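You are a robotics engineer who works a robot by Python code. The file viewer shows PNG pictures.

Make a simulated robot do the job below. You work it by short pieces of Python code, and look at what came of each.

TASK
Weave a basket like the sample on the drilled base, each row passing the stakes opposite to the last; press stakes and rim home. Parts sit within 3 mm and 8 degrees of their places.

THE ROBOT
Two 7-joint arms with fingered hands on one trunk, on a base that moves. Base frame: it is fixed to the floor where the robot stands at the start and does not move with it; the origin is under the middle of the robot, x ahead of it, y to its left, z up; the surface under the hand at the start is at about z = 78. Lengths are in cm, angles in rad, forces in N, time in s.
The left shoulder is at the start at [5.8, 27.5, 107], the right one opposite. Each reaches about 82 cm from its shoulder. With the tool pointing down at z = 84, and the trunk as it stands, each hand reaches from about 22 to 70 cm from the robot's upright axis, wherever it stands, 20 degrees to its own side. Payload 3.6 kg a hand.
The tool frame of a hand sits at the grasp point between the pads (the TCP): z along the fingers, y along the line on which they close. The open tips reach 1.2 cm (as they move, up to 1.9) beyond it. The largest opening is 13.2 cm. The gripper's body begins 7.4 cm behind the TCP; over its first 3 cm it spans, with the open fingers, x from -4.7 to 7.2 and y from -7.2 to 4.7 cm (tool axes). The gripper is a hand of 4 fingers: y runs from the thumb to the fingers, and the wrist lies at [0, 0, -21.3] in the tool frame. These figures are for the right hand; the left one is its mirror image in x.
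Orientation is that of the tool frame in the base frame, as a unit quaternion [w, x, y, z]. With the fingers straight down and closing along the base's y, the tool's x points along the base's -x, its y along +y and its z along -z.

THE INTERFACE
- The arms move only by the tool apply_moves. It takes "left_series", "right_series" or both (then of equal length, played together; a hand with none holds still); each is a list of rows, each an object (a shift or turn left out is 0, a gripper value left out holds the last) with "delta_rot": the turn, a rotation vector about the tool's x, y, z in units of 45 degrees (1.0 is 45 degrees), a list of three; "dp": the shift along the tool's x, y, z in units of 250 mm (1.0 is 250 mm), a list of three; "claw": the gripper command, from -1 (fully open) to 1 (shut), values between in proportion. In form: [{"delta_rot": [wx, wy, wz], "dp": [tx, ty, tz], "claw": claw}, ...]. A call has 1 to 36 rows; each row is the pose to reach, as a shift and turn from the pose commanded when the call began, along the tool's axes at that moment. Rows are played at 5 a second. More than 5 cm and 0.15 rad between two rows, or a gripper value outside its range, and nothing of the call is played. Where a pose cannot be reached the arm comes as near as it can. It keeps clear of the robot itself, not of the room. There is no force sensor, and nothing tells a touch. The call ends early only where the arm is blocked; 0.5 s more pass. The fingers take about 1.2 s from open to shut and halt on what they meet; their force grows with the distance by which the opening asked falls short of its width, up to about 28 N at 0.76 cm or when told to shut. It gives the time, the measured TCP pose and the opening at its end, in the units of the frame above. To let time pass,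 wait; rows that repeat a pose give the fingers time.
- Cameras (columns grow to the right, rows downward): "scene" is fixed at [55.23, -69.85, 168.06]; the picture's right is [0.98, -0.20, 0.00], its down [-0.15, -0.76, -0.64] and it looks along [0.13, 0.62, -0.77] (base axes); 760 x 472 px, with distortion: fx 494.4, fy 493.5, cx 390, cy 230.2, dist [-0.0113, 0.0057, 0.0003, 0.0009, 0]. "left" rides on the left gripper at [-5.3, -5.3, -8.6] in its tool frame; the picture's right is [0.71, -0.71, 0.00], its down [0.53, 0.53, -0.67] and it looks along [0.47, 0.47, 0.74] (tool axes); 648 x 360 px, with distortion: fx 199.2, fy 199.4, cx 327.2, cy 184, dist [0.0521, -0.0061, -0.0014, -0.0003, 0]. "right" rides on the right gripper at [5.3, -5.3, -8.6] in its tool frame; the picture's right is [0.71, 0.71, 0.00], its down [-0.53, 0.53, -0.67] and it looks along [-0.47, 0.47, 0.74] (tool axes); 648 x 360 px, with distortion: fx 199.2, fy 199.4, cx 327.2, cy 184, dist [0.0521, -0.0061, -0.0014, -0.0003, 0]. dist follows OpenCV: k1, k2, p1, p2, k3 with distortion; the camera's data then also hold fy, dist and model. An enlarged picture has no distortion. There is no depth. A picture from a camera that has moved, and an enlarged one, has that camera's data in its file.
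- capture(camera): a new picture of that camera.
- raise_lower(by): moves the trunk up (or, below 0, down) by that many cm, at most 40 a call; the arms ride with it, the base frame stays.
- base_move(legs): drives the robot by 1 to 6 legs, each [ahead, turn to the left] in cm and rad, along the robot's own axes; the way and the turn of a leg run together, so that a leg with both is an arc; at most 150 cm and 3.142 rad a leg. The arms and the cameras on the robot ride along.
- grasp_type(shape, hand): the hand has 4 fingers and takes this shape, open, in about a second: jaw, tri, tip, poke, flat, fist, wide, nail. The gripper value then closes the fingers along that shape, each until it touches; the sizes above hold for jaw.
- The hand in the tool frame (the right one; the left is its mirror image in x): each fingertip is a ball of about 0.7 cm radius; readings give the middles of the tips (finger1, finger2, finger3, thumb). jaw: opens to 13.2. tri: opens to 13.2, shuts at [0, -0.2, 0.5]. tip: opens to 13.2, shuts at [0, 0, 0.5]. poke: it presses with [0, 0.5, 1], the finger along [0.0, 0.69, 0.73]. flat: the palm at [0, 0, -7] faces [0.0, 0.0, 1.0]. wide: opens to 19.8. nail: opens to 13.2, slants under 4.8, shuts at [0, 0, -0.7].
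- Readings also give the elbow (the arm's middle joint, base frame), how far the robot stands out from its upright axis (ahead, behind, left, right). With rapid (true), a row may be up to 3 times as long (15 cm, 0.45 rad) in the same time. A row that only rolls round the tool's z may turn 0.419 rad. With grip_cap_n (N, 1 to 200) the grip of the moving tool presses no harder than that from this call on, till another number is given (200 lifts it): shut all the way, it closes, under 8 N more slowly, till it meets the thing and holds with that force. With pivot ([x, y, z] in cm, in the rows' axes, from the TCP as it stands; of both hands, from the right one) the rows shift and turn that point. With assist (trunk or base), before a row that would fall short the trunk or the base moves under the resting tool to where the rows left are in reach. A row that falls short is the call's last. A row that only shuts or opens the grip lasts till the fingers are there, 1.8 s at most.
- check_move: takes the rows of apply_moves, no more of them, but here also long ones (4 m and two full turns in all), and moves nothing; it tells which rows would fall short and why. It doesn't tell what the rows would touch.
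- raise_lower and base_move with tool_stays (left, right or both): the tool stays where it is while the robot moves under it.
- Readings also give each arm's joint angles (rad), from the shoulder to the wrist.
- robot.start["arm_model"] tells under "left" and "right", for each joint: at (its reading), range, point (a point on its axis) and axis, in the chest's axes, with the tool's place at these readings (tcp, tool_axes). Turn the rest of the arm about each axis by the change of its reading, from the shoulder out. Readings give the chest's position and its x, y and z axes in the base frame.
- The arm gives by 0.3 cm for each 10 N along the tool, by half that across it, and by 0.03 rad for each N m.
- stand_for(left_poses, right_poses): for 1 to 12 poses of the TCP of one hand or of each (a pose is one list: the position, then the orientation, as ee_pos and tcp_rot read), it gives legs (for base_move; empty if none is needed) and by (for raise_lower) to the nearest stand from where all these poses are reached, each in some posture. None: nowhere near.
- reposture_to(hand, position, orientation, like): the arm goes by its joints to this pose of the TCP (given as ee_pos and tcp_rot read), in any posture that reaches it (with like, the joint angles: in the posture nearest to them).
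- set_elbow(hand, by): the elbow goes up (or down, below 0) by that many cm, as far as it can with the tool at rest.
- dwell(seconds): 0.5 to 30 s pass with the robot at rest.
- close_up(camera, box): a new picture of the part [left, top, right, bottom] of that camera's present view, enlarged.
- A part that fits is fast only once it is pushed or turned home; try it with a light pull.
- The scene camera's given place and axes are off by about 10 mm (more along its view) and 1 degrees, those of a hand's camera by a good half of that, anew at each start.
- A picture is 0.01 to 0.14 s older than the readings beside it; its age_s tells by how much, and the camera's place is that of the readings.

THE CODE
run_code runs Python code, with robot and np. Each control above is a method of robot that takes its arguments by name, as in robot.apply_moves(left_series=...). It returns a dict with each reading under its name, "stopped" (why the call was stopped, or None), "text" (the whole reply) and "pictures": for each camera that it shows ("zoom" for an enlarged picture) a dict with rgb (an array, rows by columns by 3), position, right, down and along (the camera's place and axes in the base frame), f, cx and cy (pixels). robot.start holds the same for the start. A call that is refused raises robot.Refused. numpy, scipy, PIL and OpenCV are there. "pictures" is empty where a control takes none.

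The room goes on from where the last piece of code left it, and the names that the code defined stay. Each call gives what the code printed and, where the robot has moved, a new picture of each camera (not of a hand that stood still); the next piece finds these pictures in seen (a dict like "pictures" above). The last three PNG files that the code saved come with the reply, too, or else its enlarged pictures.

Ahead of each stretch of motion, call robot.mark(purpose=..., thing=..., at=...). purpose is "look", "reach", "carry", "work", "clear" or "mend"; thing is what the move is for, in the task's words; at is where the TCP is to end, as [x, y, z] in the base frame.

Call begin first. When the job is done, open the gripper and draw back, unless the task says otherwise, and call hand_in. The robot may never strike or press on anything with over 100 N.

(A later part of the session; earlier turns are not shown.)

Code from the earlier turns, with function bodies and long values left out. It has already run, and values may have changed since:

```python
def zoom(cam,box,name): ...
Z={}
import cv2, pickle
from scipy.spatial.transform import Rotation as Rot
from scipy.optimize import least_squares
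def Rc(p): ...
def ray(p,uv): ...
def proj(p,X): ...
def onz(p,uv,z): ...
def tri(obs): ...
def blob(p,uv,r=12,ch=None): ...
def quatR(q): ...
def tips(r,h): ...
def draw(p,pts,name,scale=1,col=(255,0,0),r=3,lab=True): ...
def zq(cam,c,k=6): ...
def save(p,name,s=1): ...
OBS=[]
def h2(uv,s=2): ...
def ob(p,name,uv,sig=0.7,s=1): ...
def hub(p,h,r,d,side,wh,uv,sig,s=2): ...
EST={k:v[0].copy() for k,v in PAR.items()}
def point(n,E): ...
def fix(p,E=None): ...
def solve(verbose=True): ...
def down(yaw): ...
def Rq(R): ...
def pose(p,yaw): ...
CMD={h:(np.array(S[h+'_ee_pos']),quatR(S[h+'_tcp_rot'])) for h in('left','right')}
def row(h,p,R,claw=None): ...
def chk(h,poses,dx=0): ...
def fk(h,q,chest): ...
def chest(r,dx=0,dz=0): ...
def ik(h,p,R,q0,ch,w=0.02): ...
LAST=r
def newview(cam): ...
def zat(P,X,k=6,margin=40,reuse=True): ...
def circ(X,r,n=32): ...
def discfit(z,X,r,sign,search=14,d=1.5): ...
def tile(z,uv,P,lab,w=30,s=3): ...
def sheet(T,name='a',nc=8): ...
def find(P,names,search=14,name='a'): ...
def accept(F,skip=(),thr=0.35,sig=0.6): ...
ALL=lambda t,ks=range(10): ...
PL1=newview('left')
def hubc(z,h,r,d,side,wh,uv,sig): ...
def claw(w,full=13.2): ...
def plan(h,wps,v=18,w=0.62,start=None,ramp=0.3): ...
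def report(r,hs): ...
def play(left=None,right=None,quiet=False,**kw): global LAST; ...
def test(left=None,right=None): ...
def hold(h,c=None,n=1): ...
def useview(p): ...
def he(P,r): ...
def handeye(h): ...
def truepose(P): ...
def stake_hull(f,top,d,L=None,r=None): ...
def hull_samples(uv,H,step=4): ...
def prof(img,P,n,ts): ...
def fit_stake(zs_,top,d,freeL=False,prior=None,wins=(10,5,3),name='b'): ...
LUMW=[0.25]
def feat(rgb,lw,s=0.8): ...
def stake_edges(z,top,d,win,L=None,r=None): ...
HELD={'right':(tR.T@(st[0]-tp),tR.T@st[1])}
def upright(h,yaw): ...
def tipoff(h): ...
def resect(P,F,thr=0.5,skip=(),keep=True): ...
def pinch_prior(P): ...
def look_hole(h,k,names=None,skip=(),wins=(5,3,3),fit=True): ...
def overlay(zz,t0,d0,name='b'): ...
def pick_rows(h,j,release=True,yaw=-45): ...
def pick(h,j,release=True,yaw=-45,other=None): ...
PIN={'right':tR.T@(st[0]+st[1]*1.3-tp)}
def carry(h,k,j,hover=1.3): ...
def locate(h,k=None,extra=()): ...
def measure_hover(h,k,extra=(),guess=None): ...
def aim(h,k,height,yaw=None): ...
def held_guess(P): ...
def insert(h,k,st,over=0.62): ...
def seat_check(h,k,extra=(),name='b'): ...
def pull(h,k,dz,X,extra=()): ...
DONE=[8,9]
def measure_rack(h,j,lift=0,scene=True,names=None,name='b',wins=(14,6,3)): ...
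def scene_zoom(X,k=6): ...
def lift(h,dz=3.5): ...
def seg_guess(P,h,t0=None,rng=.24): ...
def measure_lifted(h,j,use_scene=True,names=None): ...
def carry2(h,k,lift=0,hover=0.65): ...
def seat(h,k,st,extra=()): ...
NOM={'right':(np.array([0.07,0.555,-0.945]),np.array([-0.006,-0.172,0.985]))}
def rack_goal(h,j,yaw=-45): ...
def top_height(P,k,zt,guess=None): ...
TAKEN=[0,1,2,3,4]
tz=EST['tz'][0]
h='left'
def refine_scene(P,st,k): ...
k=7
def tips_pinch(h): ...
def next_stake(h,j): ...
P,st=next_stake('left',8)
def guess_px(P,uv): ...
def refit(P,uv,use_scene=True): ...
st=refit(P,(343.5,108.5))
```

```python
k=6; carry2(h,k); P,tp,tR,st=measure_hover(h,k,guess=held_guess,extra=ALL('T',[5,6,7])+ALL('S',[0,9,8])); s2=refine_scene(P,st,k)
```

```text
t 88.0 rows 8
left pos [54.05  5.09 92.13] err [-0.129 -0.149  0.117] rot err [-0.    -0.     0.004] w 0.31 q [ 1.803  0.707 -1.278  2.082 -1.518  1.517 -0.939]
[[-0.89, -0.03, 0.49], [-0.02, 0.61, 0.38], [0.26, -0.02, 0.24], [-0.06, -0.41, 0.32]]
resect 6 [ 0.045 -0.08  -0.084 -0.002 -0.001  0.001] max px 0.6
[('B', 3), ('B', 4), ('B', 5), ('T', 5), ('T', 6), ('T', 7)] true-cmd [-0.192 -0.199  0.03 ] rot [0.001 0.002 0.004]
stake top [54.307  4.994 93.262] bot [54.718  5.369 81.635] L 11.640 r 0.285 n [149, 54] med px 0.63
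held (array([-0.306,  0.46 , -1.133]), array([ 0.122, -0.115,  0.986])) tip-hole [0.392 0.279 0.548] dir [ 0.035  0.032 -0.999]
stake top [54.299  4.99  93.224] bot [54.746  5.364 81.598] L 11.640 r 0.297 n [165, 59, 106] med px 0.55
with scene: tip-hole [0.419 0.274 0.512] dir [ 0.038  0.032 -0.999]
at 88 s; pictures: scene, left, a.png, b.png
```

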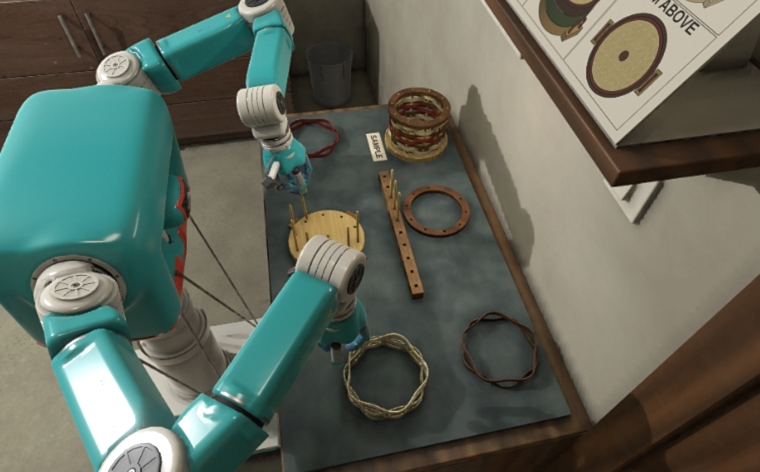

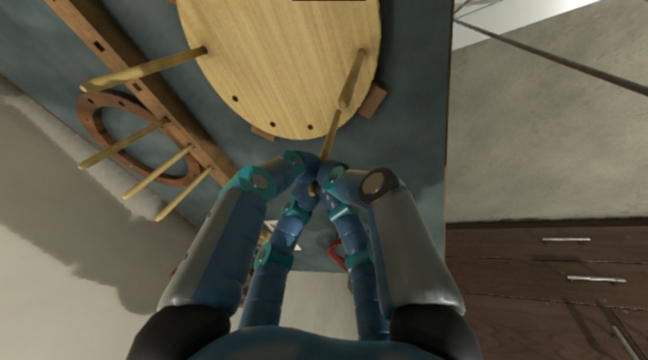

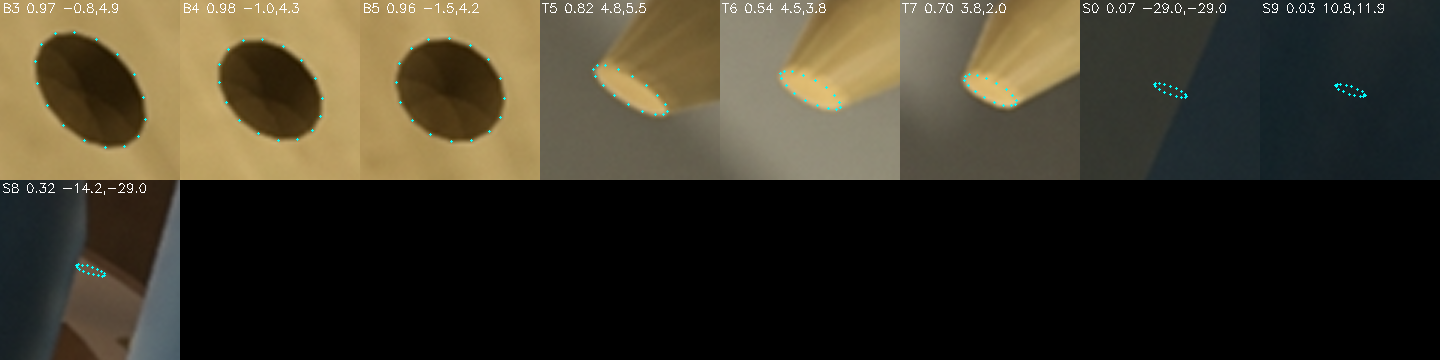

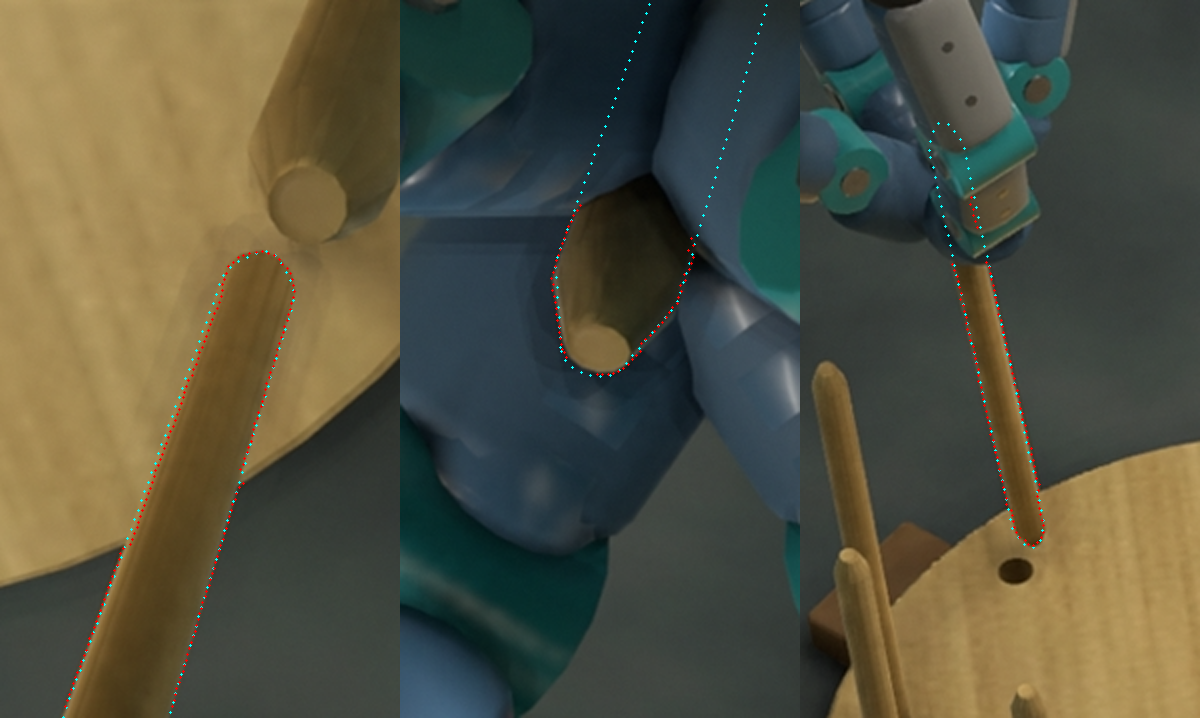

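```python
HELD[h]=(tR.T@(s2[0]-tp),tR.T@s2[1]); PIN[h]=HELD[h][0]+1.3*HELD[h][1]
g,R=aim(h,k,0.35); tr=plan(h,[dict(p=g,R=R)],v=3,w=0.2); assert test(left=tr)
robot.mark(purpose='carry',thing='stake',at=g.tolist()); r=play(left=tr); print(r['left_fingertips'])
P,tp,tR,st=measure_hover(h,k,guess=held_guess,extra=ALL('T',[5,6,7])); s2=refine_scene(P,st,k)
```

```text
t 89.1 rows 3
left pos [53.94  5.31 91.95] err [-0.22   0.008  0.072] rot err [ 0.002 -0.001  0.002] w 0.26 q [ 1.775  0.728 -1.26   2.075 -1.496  1.496 -0.974]
[[-0.89, -0.03, 0.49], [-0.02, 0.61, 0.38], [0.3, 0.0, 0.48], [-0.06, -0.41, 0.32]]
resect 6 [ 0.076 -0.074 -0.078 -0.001 -0.     0.001] max px 0.7
[('B', 3), ('B', 4), ('B', 5), ('T', 5), ('T', 6), ('T', 7)] true-cmd [-0.203 -0.146 -0.02 ] rot [ 0.003 -0.001 -0.001]
stake top [54.283  5.129 93.024] bot [54.36   5.176 81.384] L 11.640 r 0.283 n [159, 56] med px 0.70
held (array([-0.298,  0.414, -1.099]), array([ 0.12 , -0.106,  0.987])) tip-hole [0.035 0.087 0.297] dir [ 0.007  0.004 -1.   ]
stake top [54.319  5.175 92.969] bot [54.388  5.184 81.329] L 11.640 r 0.298 n [164, 59, 110] med px 0.65
with scene: tip-hole [0.063 0.096 0.242] dir [ 0.006  0.001 -1.   ]
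at 89 s; pictures: scene, a.png, b.png
```

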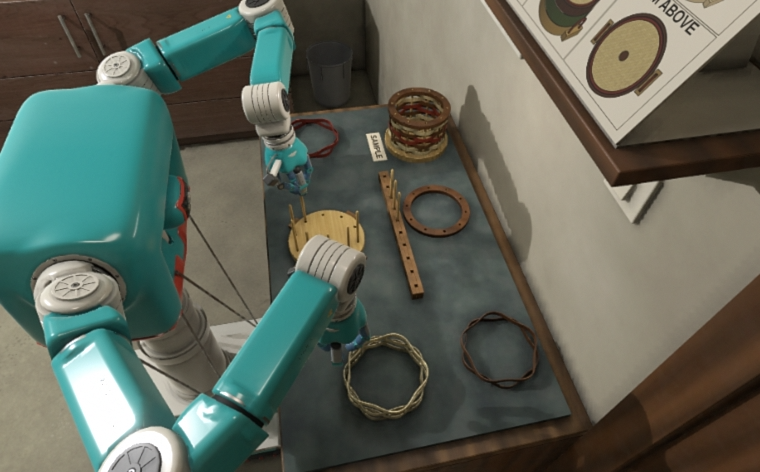

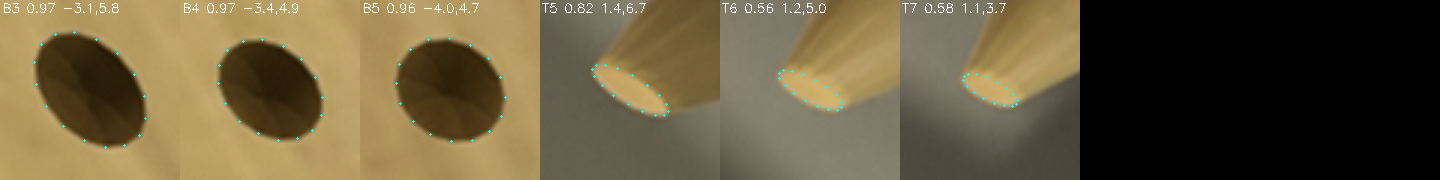

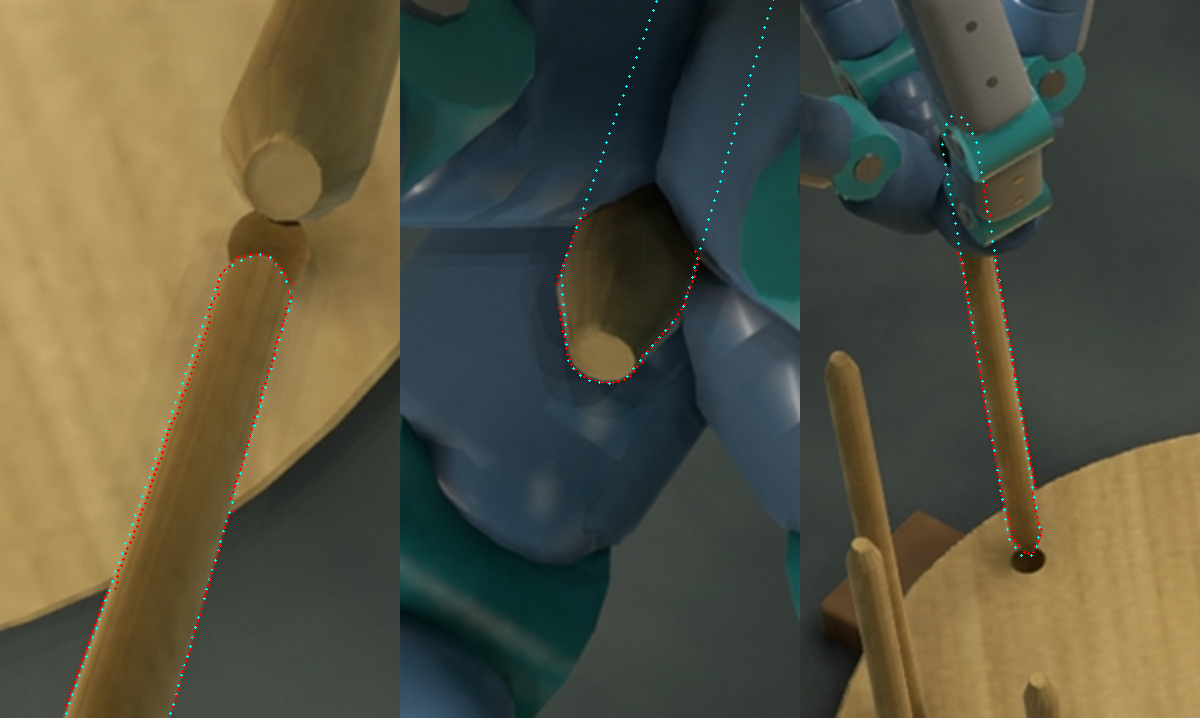

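```python
HELD[h]=(tR.T@(s2[0]-tp),tR.T@s2[1]); PIN[h]=HELD[h][0]+1.3*HELD[h][1]
ok=seat(h,k,s2,extra=ALL('T',[5,6,7]))
```

```text
t 91.0 rows 7
left pos [53.75  5.21 90.08] err [-0.347  0.003  0.465] rot err [-0.002 -0.005 -0.001] w 0.31 q [ 1.745  0.714 -1.288  2.093 -1.548  1.473 -0.955]
[[-0.89, -0.03, 0.49], [-0.02, 0.61, 0.38], [0.39, 0.0, 0.42], [-0.06, -0.41, 0.32]]
resect 6 [-0.08   0.042  0.012 -0.002 -0.001  0.   ] max px 0.4
[('B', 3), ('B', 4), ('B', 5), ('T', 5), ('T', 6), ('T', 7)] true-cmd [-0.313 -0.198  0.38 ] rot [ 0.    -0.005 -0.002]
force along z ~ 13.3 N
rigid-hold top above base 9.98
stake top [54.117  5.025 91.174] bot [54.36   5.099 79.537] L 11.640 r 0.300 n [61] med px 0.73
lateral [-0.208 -0.063] above base 10.027
t 92.1 rows 3
left pos [54.06  5.16 90.17] err [-0.137 -0.078 -0.115] rot err [ 0.003 -0.001 -0.001] w 0.31 q [ 1.749  0.714 -1.283  2.084 -1.536  1.478 -0.963]
resect 6 [ 0.207 -0.064 -0.09  -0.003 -0.    -0.001] max px 1.3
[('B', 3), ('B', 4), ('B', 5), ('T', 5), ('T', 6), ('T', 7)] true-cmd [-0.278 -0.183 -0.075] rot [ 0.004 -0.001 -0.   ]
force along z ~ -1.8 N
rigid-hold top above base 10.19
stake top [54.264  5.085 91.331] bot [54.337  5.088 79.691] L 11.640 r 0.301 n [62] med px 0.76
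lateral [-0.061 -0.004] above base 10.184
holds
at 92 s; pictures: scene, left, c.png, a.png, b.png
```

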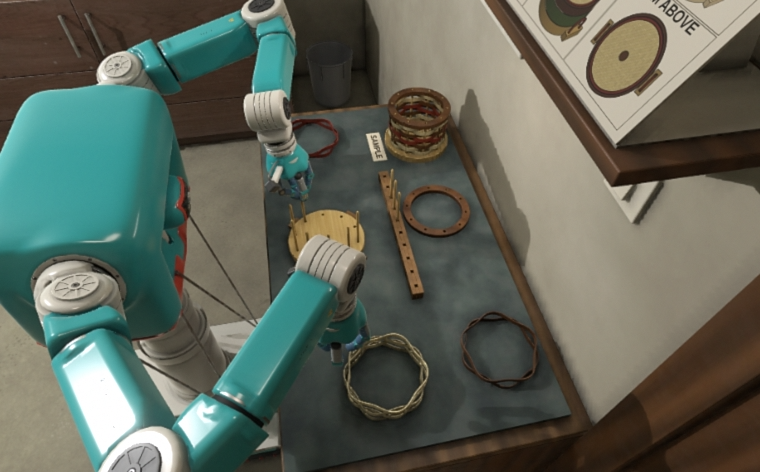

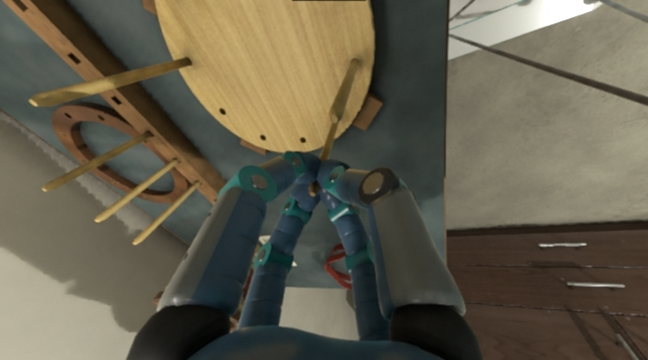

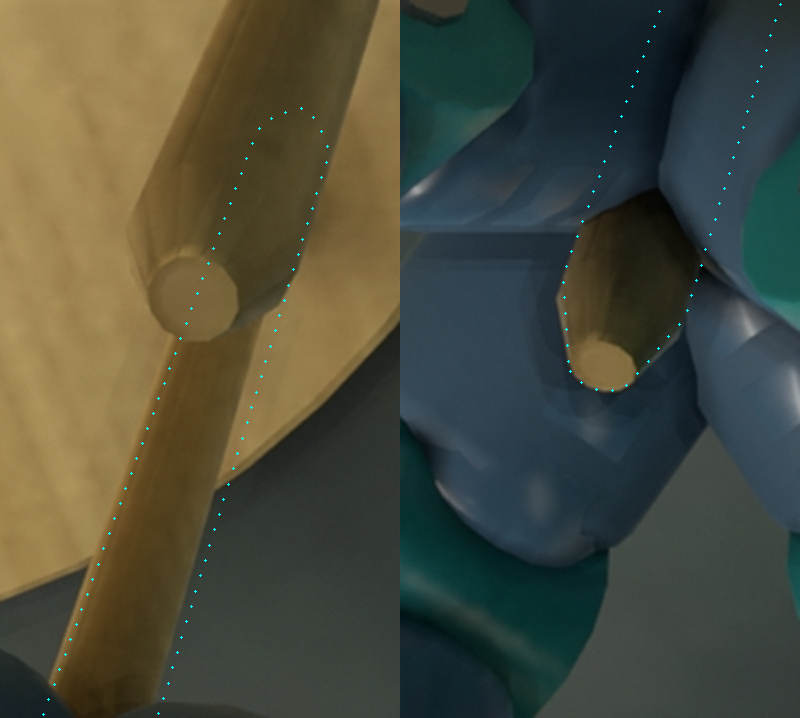

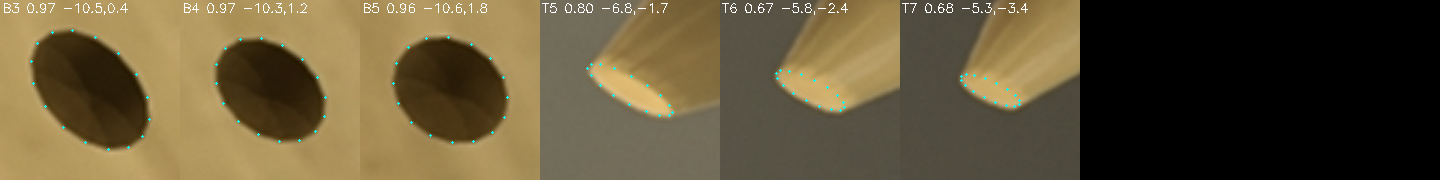

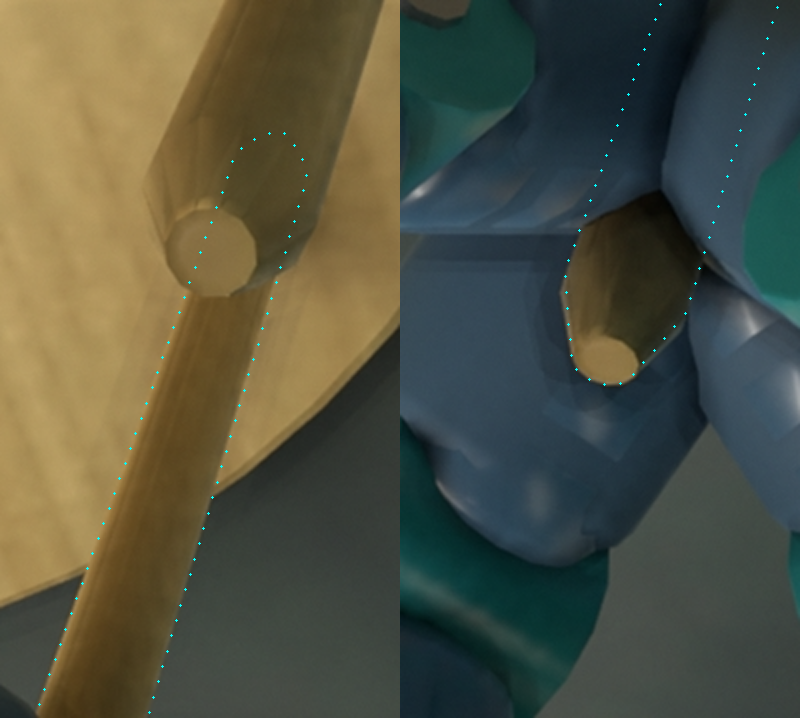

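```python
g=CMD[h][0]+[0,0,0.13]
robot.mark(purpose='work',thing='stake',at=g.tolist())
play(left=plan(h,[dict(p=g)],v=1.5)); dz,X=seat_check(h,k,ALL('T',[5,6,7]))
```

```text
t 92.8 rows 1
left pos [53.95  5.19 90.55] err [-0.247 -0.048  0.135] rot err [ 0.003 -0.001 -0.001] w 0.31 q [ 1.752  0.717 -1.279  2.082 -1.531  1.482 -0.965]
resect 6 [ 0.171 -0.149 -0.033 -0.002 -0.001 -0.001] max px 2.4
[('B', 3), ('B', 4), ('B', 5), ('T', 5), ('T', 6), ('T', 7)] true-cmd [-0.367 -0.212  0.024] rot [ 0.004 -0.003  0.001]
force along z ~ 1.5 N
rigid-hold top above base 10.42
stake top [54.16   5.054 91.573] bot [54.345  5.093 79.934] L 11.640 r 0.299 n [61] med px 0.69
lateral [-0.165 -0.035] above base 10.426
at 93 s; pictures: scene, a.png, b.png
```

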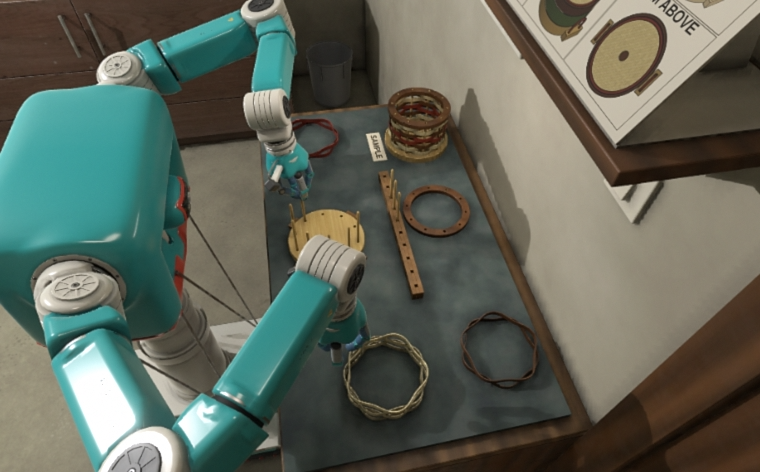

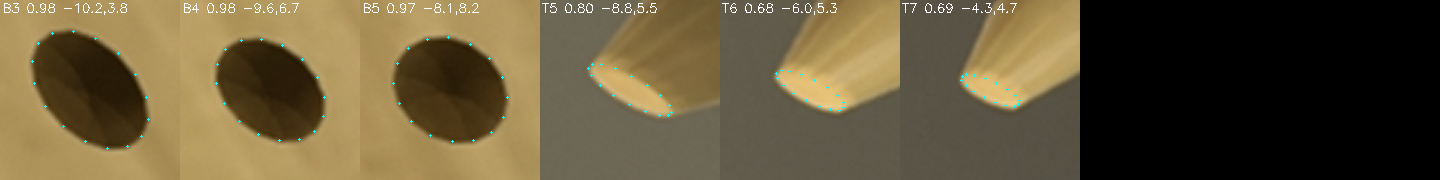

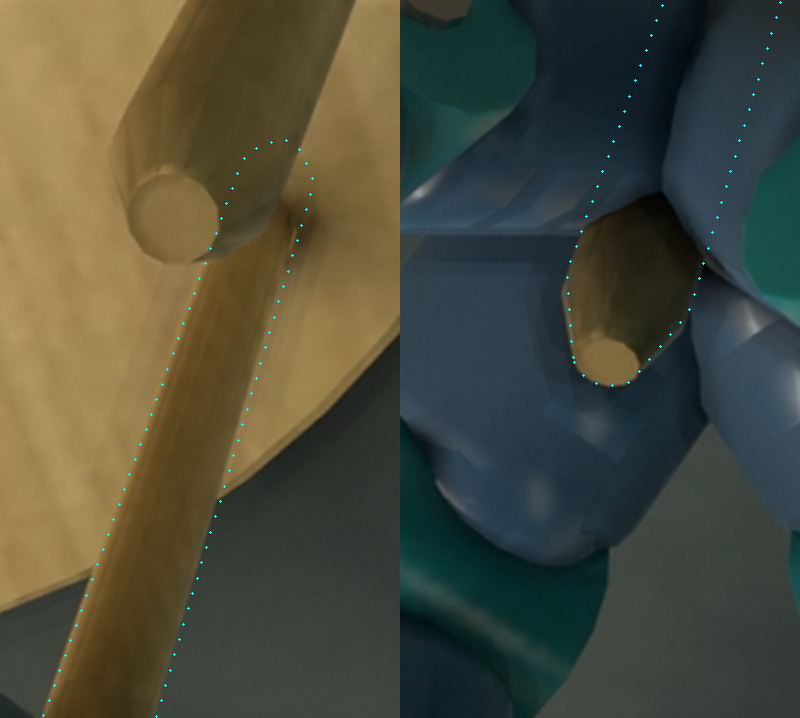

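```python
DONE.remove(6)
g=CMD[h][0]+[0.1,0.03,1.55]
robot.mark(purpose='mend',thing='stake',at=g.tolist())
r=play(left=plan(h,[dict(p=g)],v=3)); print(r['left_fingertips'])
P,tp,tR,st=measure_hover(h,k,guess=held_guess,extra=ALL('T',[5,6,7])); s2=refine_scene(P,st,k)
```

```text
t 94.3 rows 5
left pos [54.14  5.17 92.1 ] err [-0.157 -0.098  0.135] rot err [ 0.003 -0.001 -0.001] w 0.28 q [ 1.796  0.735 -1.272  2.068 -1.48   1.485 -0.984]
[[-0.89, -0.03, 0.49], [-0.02, 0.61, 0.38], [0.39, 0.0, 0.42], [-0.02, -0.48, 0.38]]
resect 4 [ 0.617 -0.02  -0.624 -0.001 -0.001  0.004] max px 8.8
[('B', 3), ('T', 5), ('T', 6), ('T', 7)] true-cmd [-0.966 -0.242  0.326] rot [ 0.003  0.001 -0.004]
stake top [53.681  5.062 93.366] bot [53.512  5.003 81.727] L 11.640 r 0.304 n [74, 61] med px 0.47
held (array([-0.238,  0.45 , -1.01 ]), array([ 0.119, -0.127,  0.985])) tip-hole [-0.813 -0.086  0.64 ] dir [-0.015 -0.005 -1.   ]
stake top [53.638  5.003 93.427] bot [53.798  5.46  81.797] L 11.640 r 0.293 n [125, 59, 9] med px 0.40
with scene: tip-hole [-0.528  0.37   0.71 ] dir [ 0.014  0.039 -0.999]
at 94 s; pictures: scene, left, a.png, b.png
```

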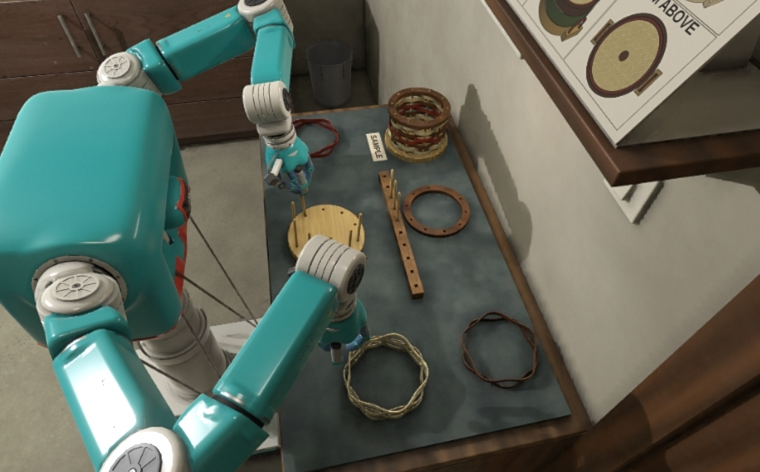

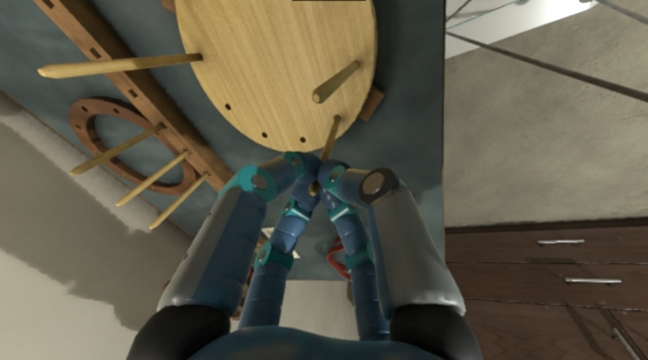

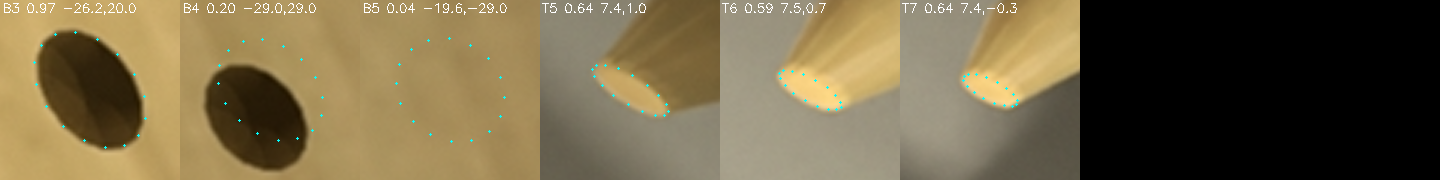

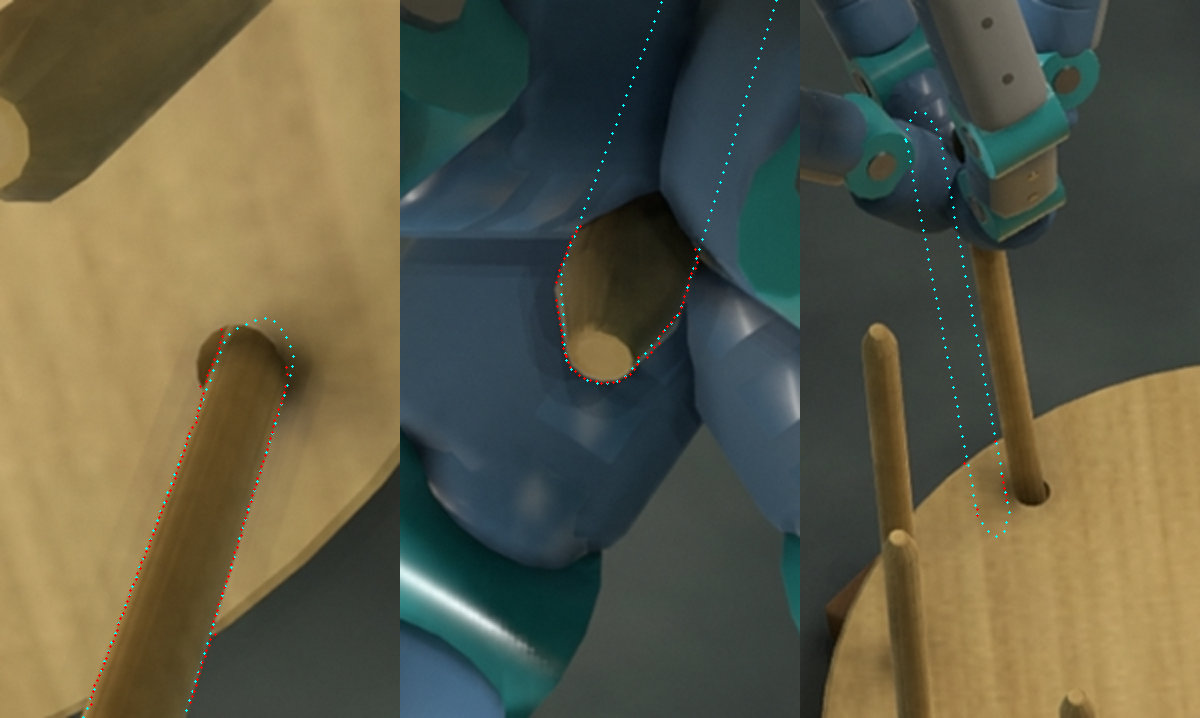

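```python
OBS[:]=[o for o in OBS if o[0]['view']!=P['view']]
P=newview('left'); F=find(P,ALL('T',[5,6,7])+ALL('M'),search=28); tp,tR=resect(P,[f for f in F if f[1][0]=='T' or f[3]>0.45],thr=0.45,keep=False); print(tp-CMD[h][0])
zs=scene_zoom([57,1,83],5); B=EST['B']
draw(zs,proj(fix(zs),np.vstack([circ([B[0],B[1],B[2]],8.65,40)]+[point(('B',j),EST) for j in range(10)])),'b',2,r=2,lab=False)
z=zq('left',(300,90),2.4); z['view']=P['view']
draw(z,proj(fix(z),np.vstack([circ([B[0],B[1],B[2]],8.65,40)]+[point(('B',j),EST) for j in range(10)])),'c',2,r=2,lab=False)
```

```text
resect 6 [-0.023 -0.006  0.048 -0.001 -0.004  0.001] max px 0.8
[-0.111 -0.067 -0.049]
at 94 s; pictures: a.png, b.png, c.png
```

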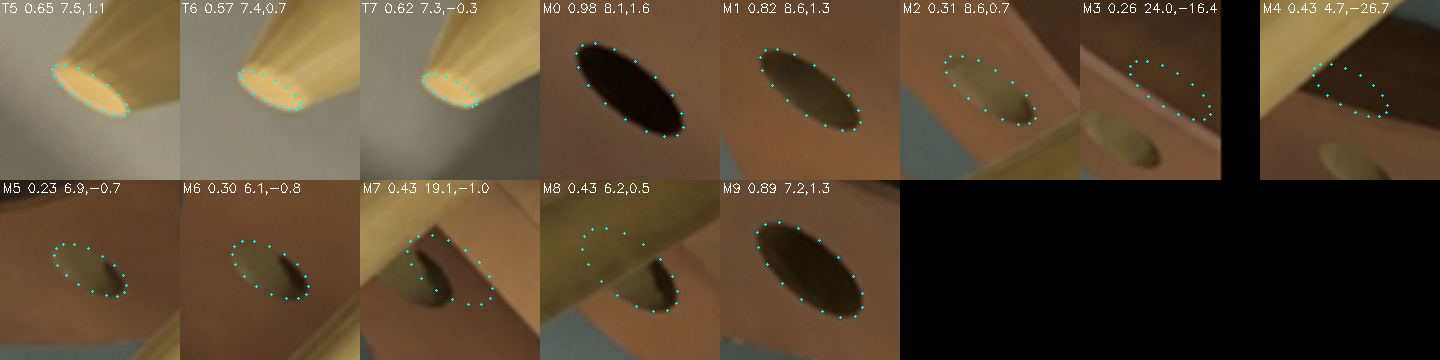

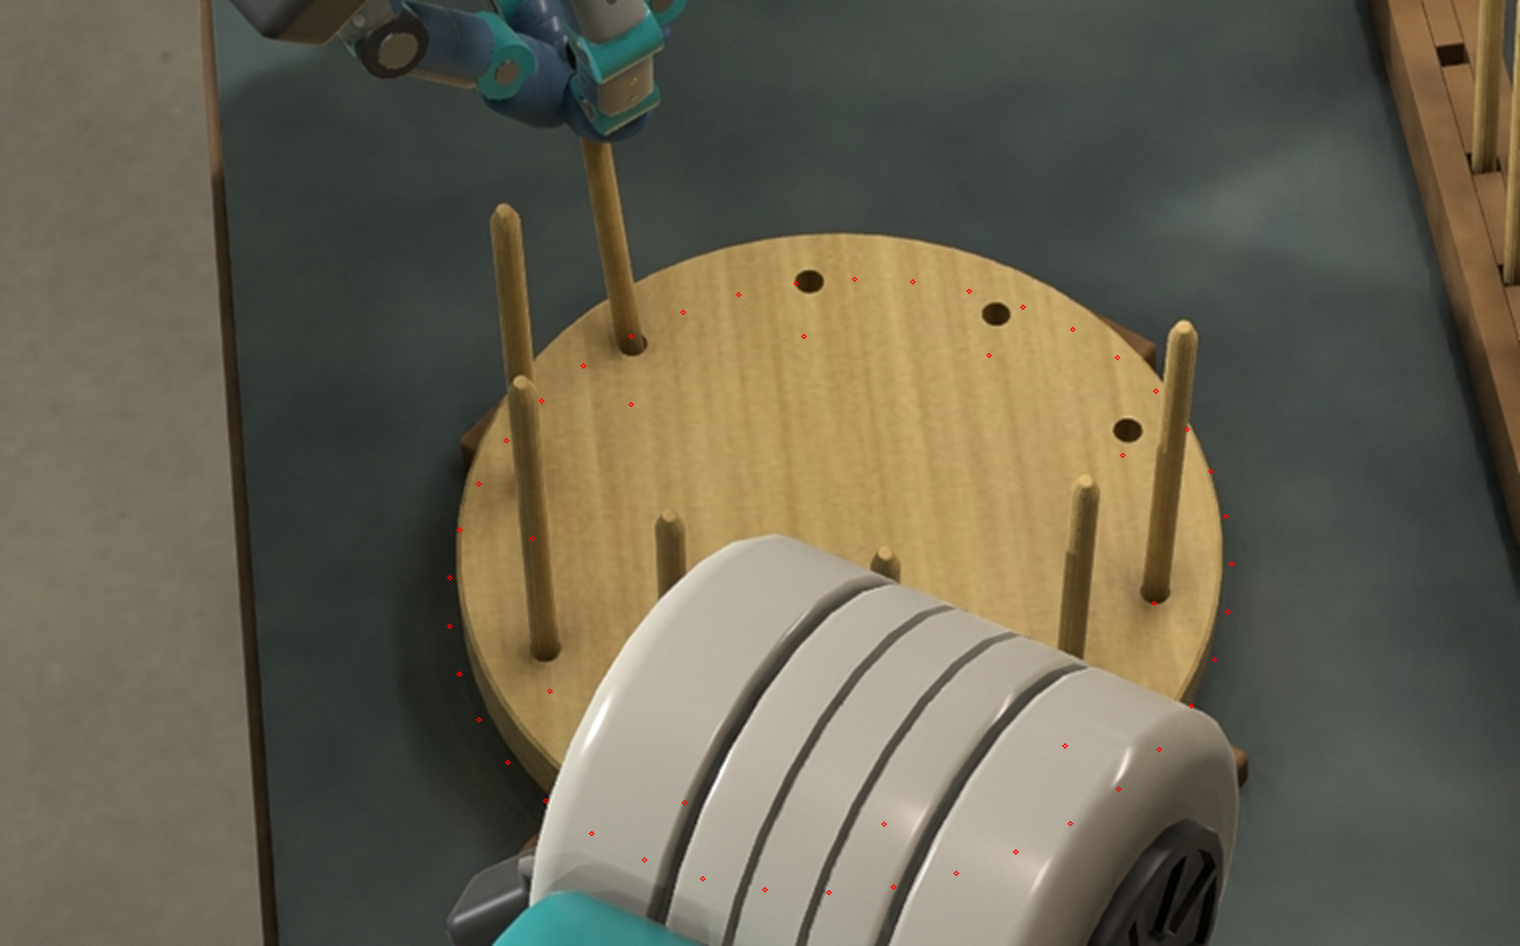

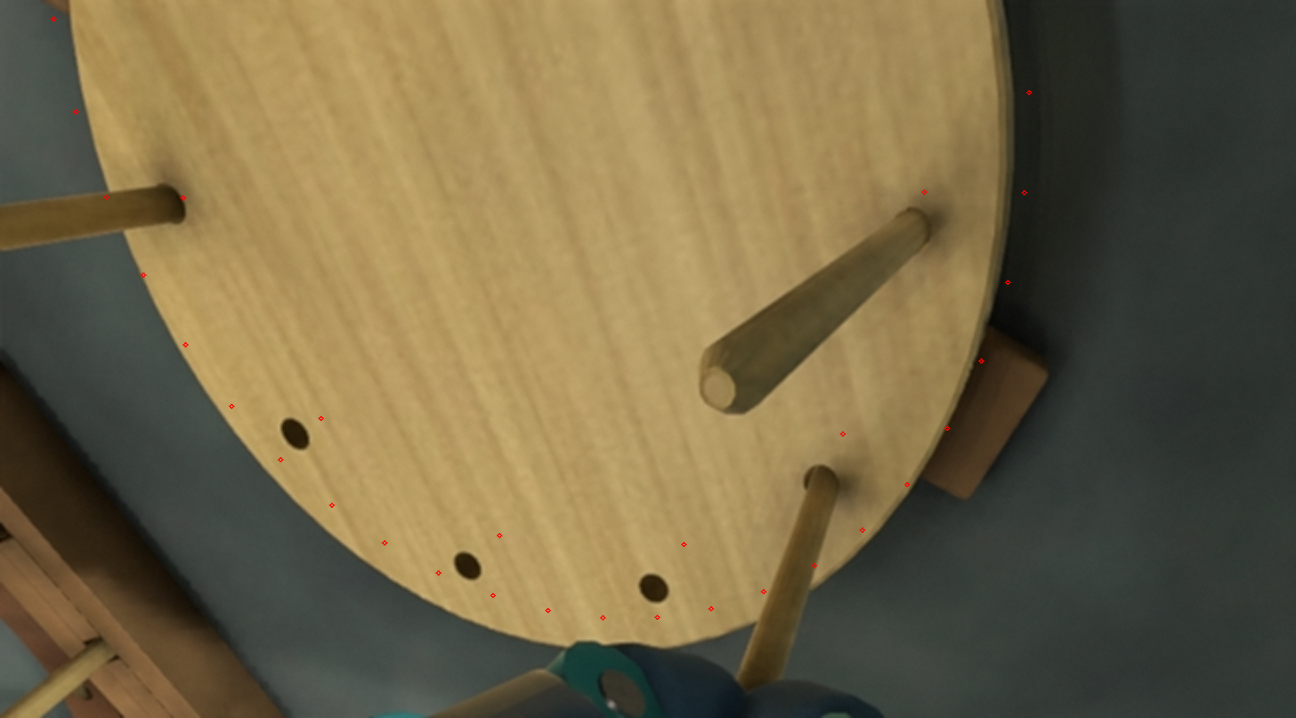

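```python
obs_=[(fix(zs),3,(1127,430)),(fix(zs),4,(996,314)),(fix(zs),5,(809,281)),(fix(zs),6,(633,344)),(fix(zs),8,(546,650)),(fix(zs),2,(1155,593)),
      (fix(z),3,(295,434)),(fix(z),4,(468,566)),(fix(z),5,(654,588)),(fix(z),6,(820,480)),(fix(z),7,(916,224)),(fix(z),2,(168,203))]
C0=EST['B'][:3]
def bp(x,X): return C0+x[:3]+Rot.from_rotvec(x[3:]).apply(X-C0)
s=least_squares(lambda x:np.concatenate([proj(f,bp(x,point(('B',j),EST)))[0]-h2(uv) for f,j,uv in obs_]),np.zeros(6))
print(s.x,np.abs(s.fun).max())
for a in(45,135,225,315):
    e=C0+[8.5*np.cos(np.radians(a)),8.5*np.sin(np.radians(a)),-1.78]; q=bp(s.x,e); print(a,'bottom edge moved radially %.2f, up %.2f'%(np.hypot(*(q-C0)[:2])-8.5,q[2]-e[2]))
```

```text
[ 0.085  0.082  1.022  0.112  0.058 -0.017] 2.2790245473863706
45 bottom edge moved radially 0.18, up 1.35
135 bottom edge moved radially 0.15, up 2.06
225 bottom edge moved radially -0.19, up 0.72
315 bottom edge moved radially -0.27, up 0.02
at 94 s; pictures: none, as the robot has not moved
```

```python
fb=fix(Z['base']); fr=fix(Z['rbase']); fl=fix(dict(Z['lb'],view=PL1['view']))
# cleat at 225deg: outer top corners, seen in the scene and by the right camera
for a,b in [((205,369),(301,34)),((256,392),(299,28))]: pass
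for name,f,uv in [('135 inner top',fl,h2((520,68))),('135 inner top',fl,h2((695,68))),('135 outer top',fl,h2((500,172))),('135 outer top',fl,h2((663,172)))]:
    for hh in(1.0,1.2): X=onz(f,uv,tz+hh); print(name,hh,'along 135deg: %.2f'%np.dot((X-C0)[:2],[-.7071,.7071]))
print('cleat height',tri([(fb,(555,316)),(fr,(110,232))]),tri([(fb,(519,353)),(fr,(112,180))]),tz)
print('base edge',[np.hypot(*(onz(fb,uv,C0[2])-C0)[:2]) for uv in[(370,96),(541,225),(183,245)]],[np.hypot(*(onz(fl,h2(uv),C0[2])-C0)[:2]) for uv in[(650,60)]])
save(cv2.resize(Z['rbase']['rgb'],None,fx=2,fy=2,interpolation=cv2.INTER_CUBIC),'a')
```

```text
135 inner top 1.0 along 135deg: 8.47
135 inner top 1.2 along 135deg: 8.46
135 inner top 1.0 along 135deg: 8.46
135 inner top 1.2 along 135deg: 8.45
135 outer top 1.0 along 135deg: 9.92
135 outer top 1.2 along 135deg: 9.91
135 outer top 1.0 along 135deg: 9.91
135 outer top 1.2 along 135deg: 9.89
cleat height (array([66.53 , -6.748, 80.388]), [0.032382236043037624, 0.032382236043046186]) (array([64.551, -8.281, 79.701]), [0.24874326980214254, 0.248743269802139]) 79.34352290528204
base edge [np.float64(8.275473446926156), np.float64(8.377850575120284), np.float64(8.37428978446662)] [np.float64(8.332971087249643)]
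at 94 s; pictures: a.png
```

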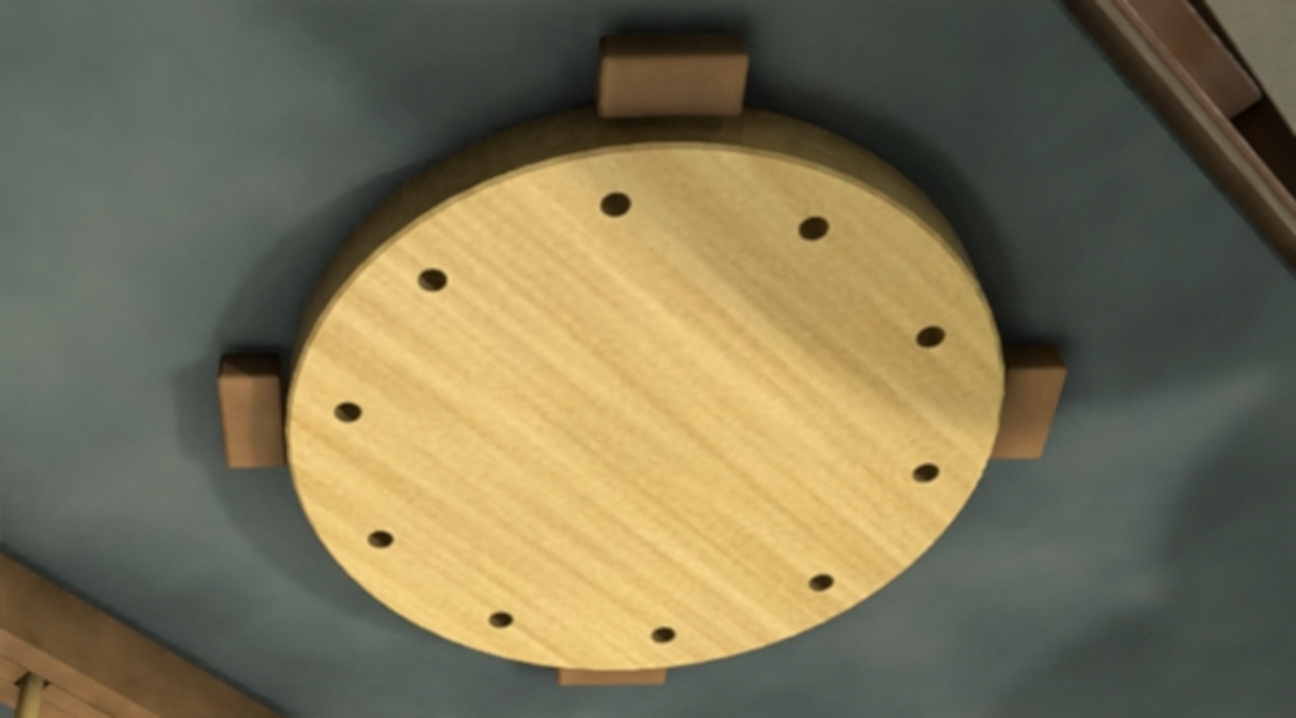

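```python
c=CMD[h][0]; C_LIFT=c.copy()
g=c+[-0.13,-0.45,-1.25]
robot.mark(purpose='mend',thing='drilled base',at=g.tolist())
r=play(left=plan(h,[dict(p=c+[0,-0.66,-0.1],b=0.15),dict(p=c+[-0.11,-0.52,-0.95]),dict(p=g)],v=1.3))
def base_pose(P,js=(3,4,5),search=30,init=None,scene=True,name='a'):
    x=np.zeros(6) if init is None else init.copy(); ob_=[];T=[]
    for j in js:
        X=bp(x,point(('B',j),EST))
        for zz in [zat(P,X) if P else None,scene_zoom(X) if scene else None]:
            if zz is None: continue
            uv,sc,sft,C=discfit(zz,X,0.335,1,search=search if zz['cam']!='scene' else 18); T.append(tile(zz,uv,C,'B%d %.2f'%(j,sc)))
            if sc>0.75: ob_.append((fix(zz),j,uv))
    sheet(T,name)
    s=least_squares(lambda x:np.r_[np.concatenate([(proj(f,bp(x,point(('B',j),EST)))[0]-uv)/(0.3 if f['cam']=='scene' else 1.0) for f,j,uv in ob_]),x/[1,1,1,.1,.1,.05]],x)
    print('base pose',s.x,'n',len(ob_),'res',np.abs(s.fun).max()); return s.x
P=newview('left'); F=find(P,ALL('T',[5,6,7])+ALL('M',[0,1,9]),search=28); tp,tR=resect(P,F,thr=0.5,keep=False); print(tp-CMD[h][0])
x=base_pose(P,init=s.x*0.33)
zs=scene_zoom([57,1,83],5); draw(zs,proj(fix(zs),np.vstack([circ(C0,8.4,40)]+[point(('B',j),EST) for j in range(10)])),'b',2,r=2,lab=False)
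```

```text
t 96.6 rows 9
left pos [53.96  4.87 91.14] err [-0.207  0.052  0.425] rot err [ 0.001 -0.002  0.001] w 0.24 q [ 1.784  0.712 -1.286  2.068 -1.506  1.473 -0.965]
resect 5 [ 0.099 -0.085  0.008  0.    -0.003  0.001] max px 1.1
[-0.137 -0.12   0.251]
base pose [-0.124  0.138  0.467  0.047  0.039  0.008] n 6 res 0.5266270746263899
at 97 s; pictures: scene, left, a.png, b.png
```

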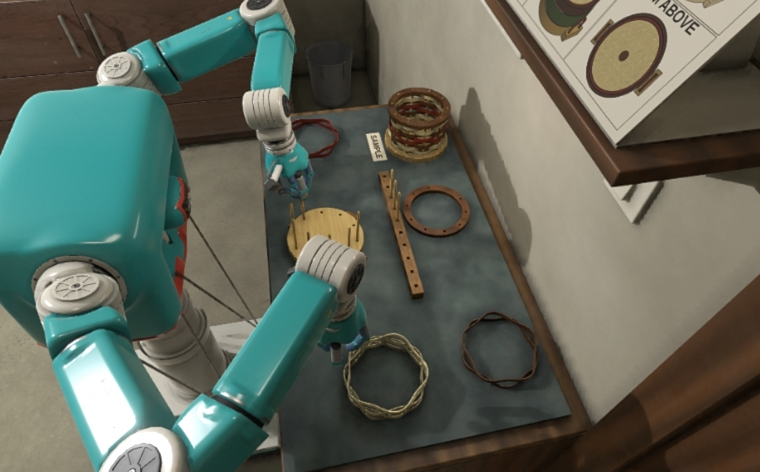

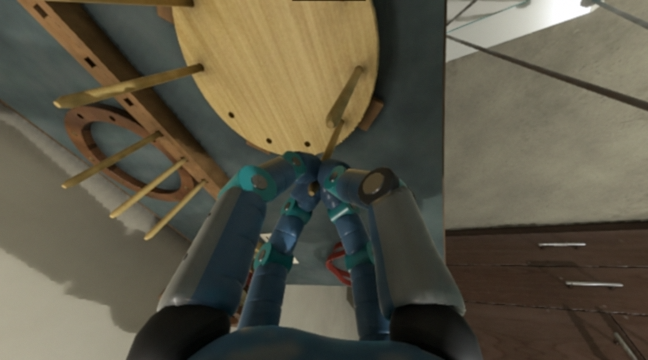

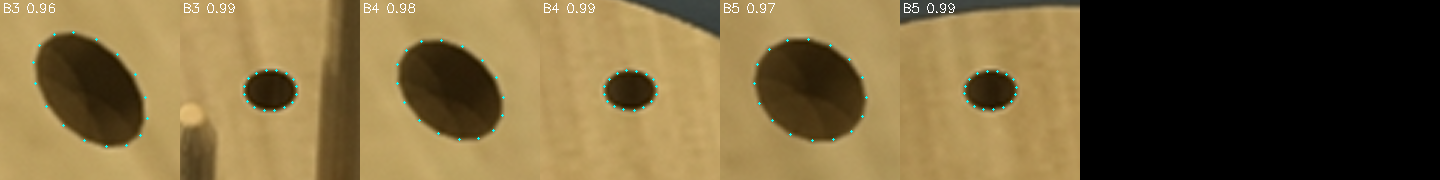

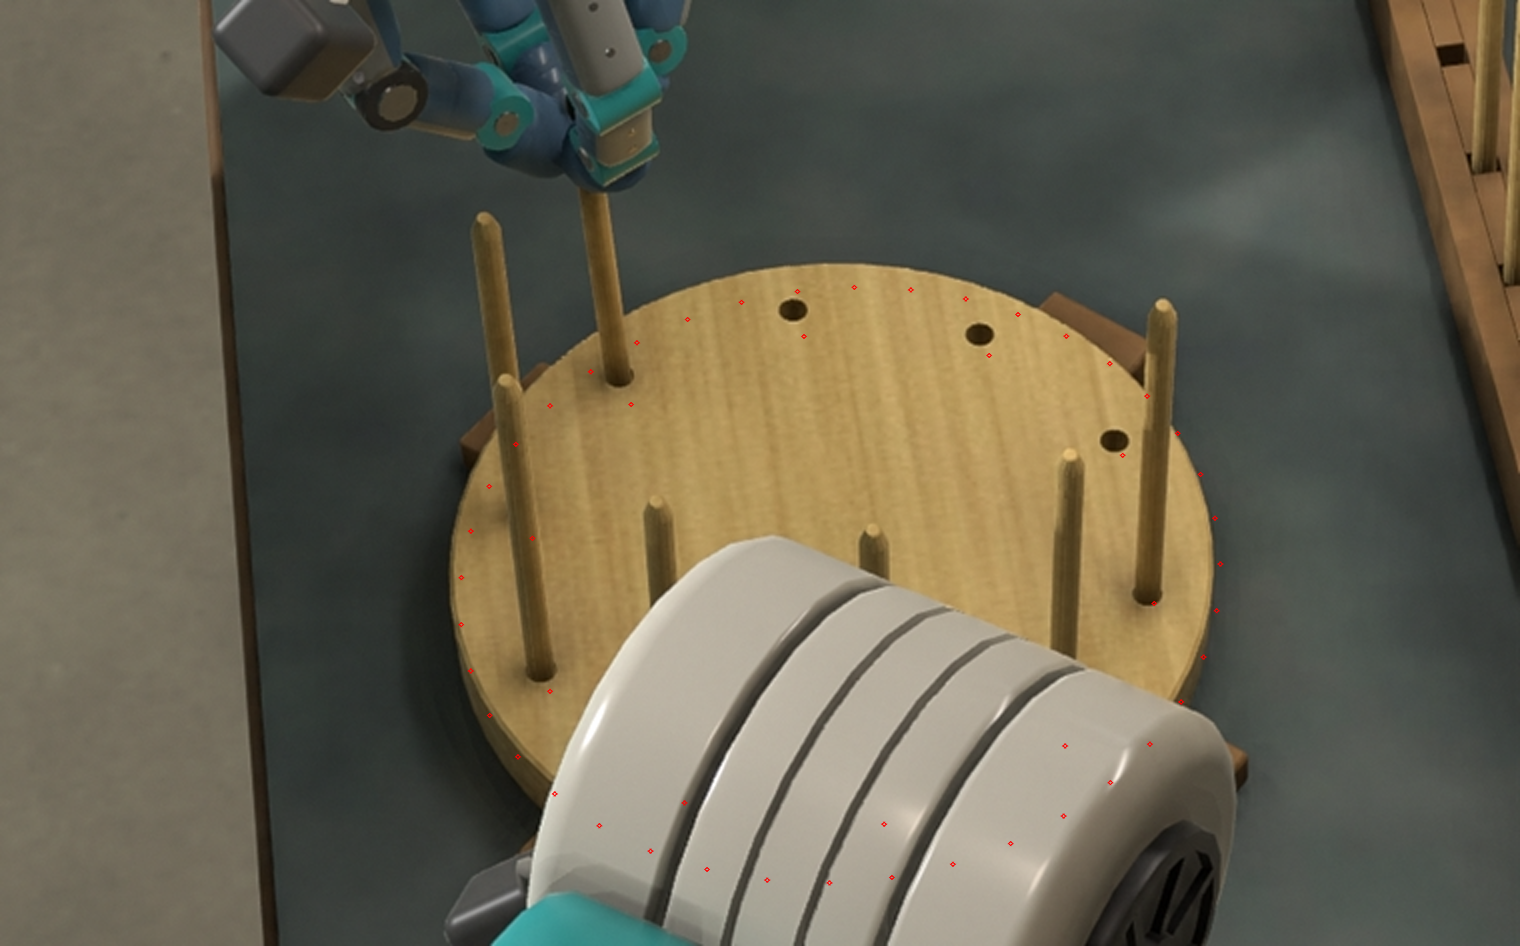

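```python
c=CMD[h][0]; g=c+[0.72,-0.68,0.42]
robot.mark(purpose='mend',thing='drilled base',at=g.tolist())
r=play(left=plan(h,[dict(p=c+[0.1,-0.1,0.42],b=0.15),dict(p=g)],v=1.3))
P=newview('left'); F=find(P,ALL('T',[5,6,7])+ALL('M',[0,1,9]),search=28); tp,tR=resect(P,F,thr=0.5,keep=False); print(tp-CMD[h][0])
x=base_pose(P,init=x)
def edges(x):
    for a in(45,135,225,315):
        e=C0+[8.4*np.cos(np.radians(a)),8.4*np.sin(np.radians(a)),-1.78]; q=bp(x,e); print(a,'bottom edge radially %.2f, up %.2f'%(np.hypot(*(q-C0)[:2])-8.4,q[2]-e[2]))
edges(x)
zs=scene_zoom([57,1,83],5); draw(zs,proj(fix(zs),np.vstack([circ(C0,8.4,40)]+[point(('B',j),EST) for j in range(10)])),'b',2,r=2,lab=False)
```

```text
t 98.5 rows 7
left pos [54.62  4.09 91.27] err [-0.267 -0.048  0.135] rot err [ 0.004  0.001 -0.   ] w 0.29 q [ 1.789  0.691 -1.288  2.028 -1.503  1.478 -0.986]
resect 5 [ 0.061 -0.126 -0.022  0.001 -0.003  0.001] max px 1.2
[-0.187 -0.025 -0.018]
base pose [ 0.031 -0.116  0.581  0.062  0.03   0.003] n 6 res 0.6216362589630601
45 bottom edge radially -0.02, up 0.78
135 bottom edge radially -0.01, up 1.13
225 bottom edge radially 0.02, up 0.39
315 bottom edge radially -0.03, up 0.04
at 98 s; pictures: scene, left, a.png, b.png
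```

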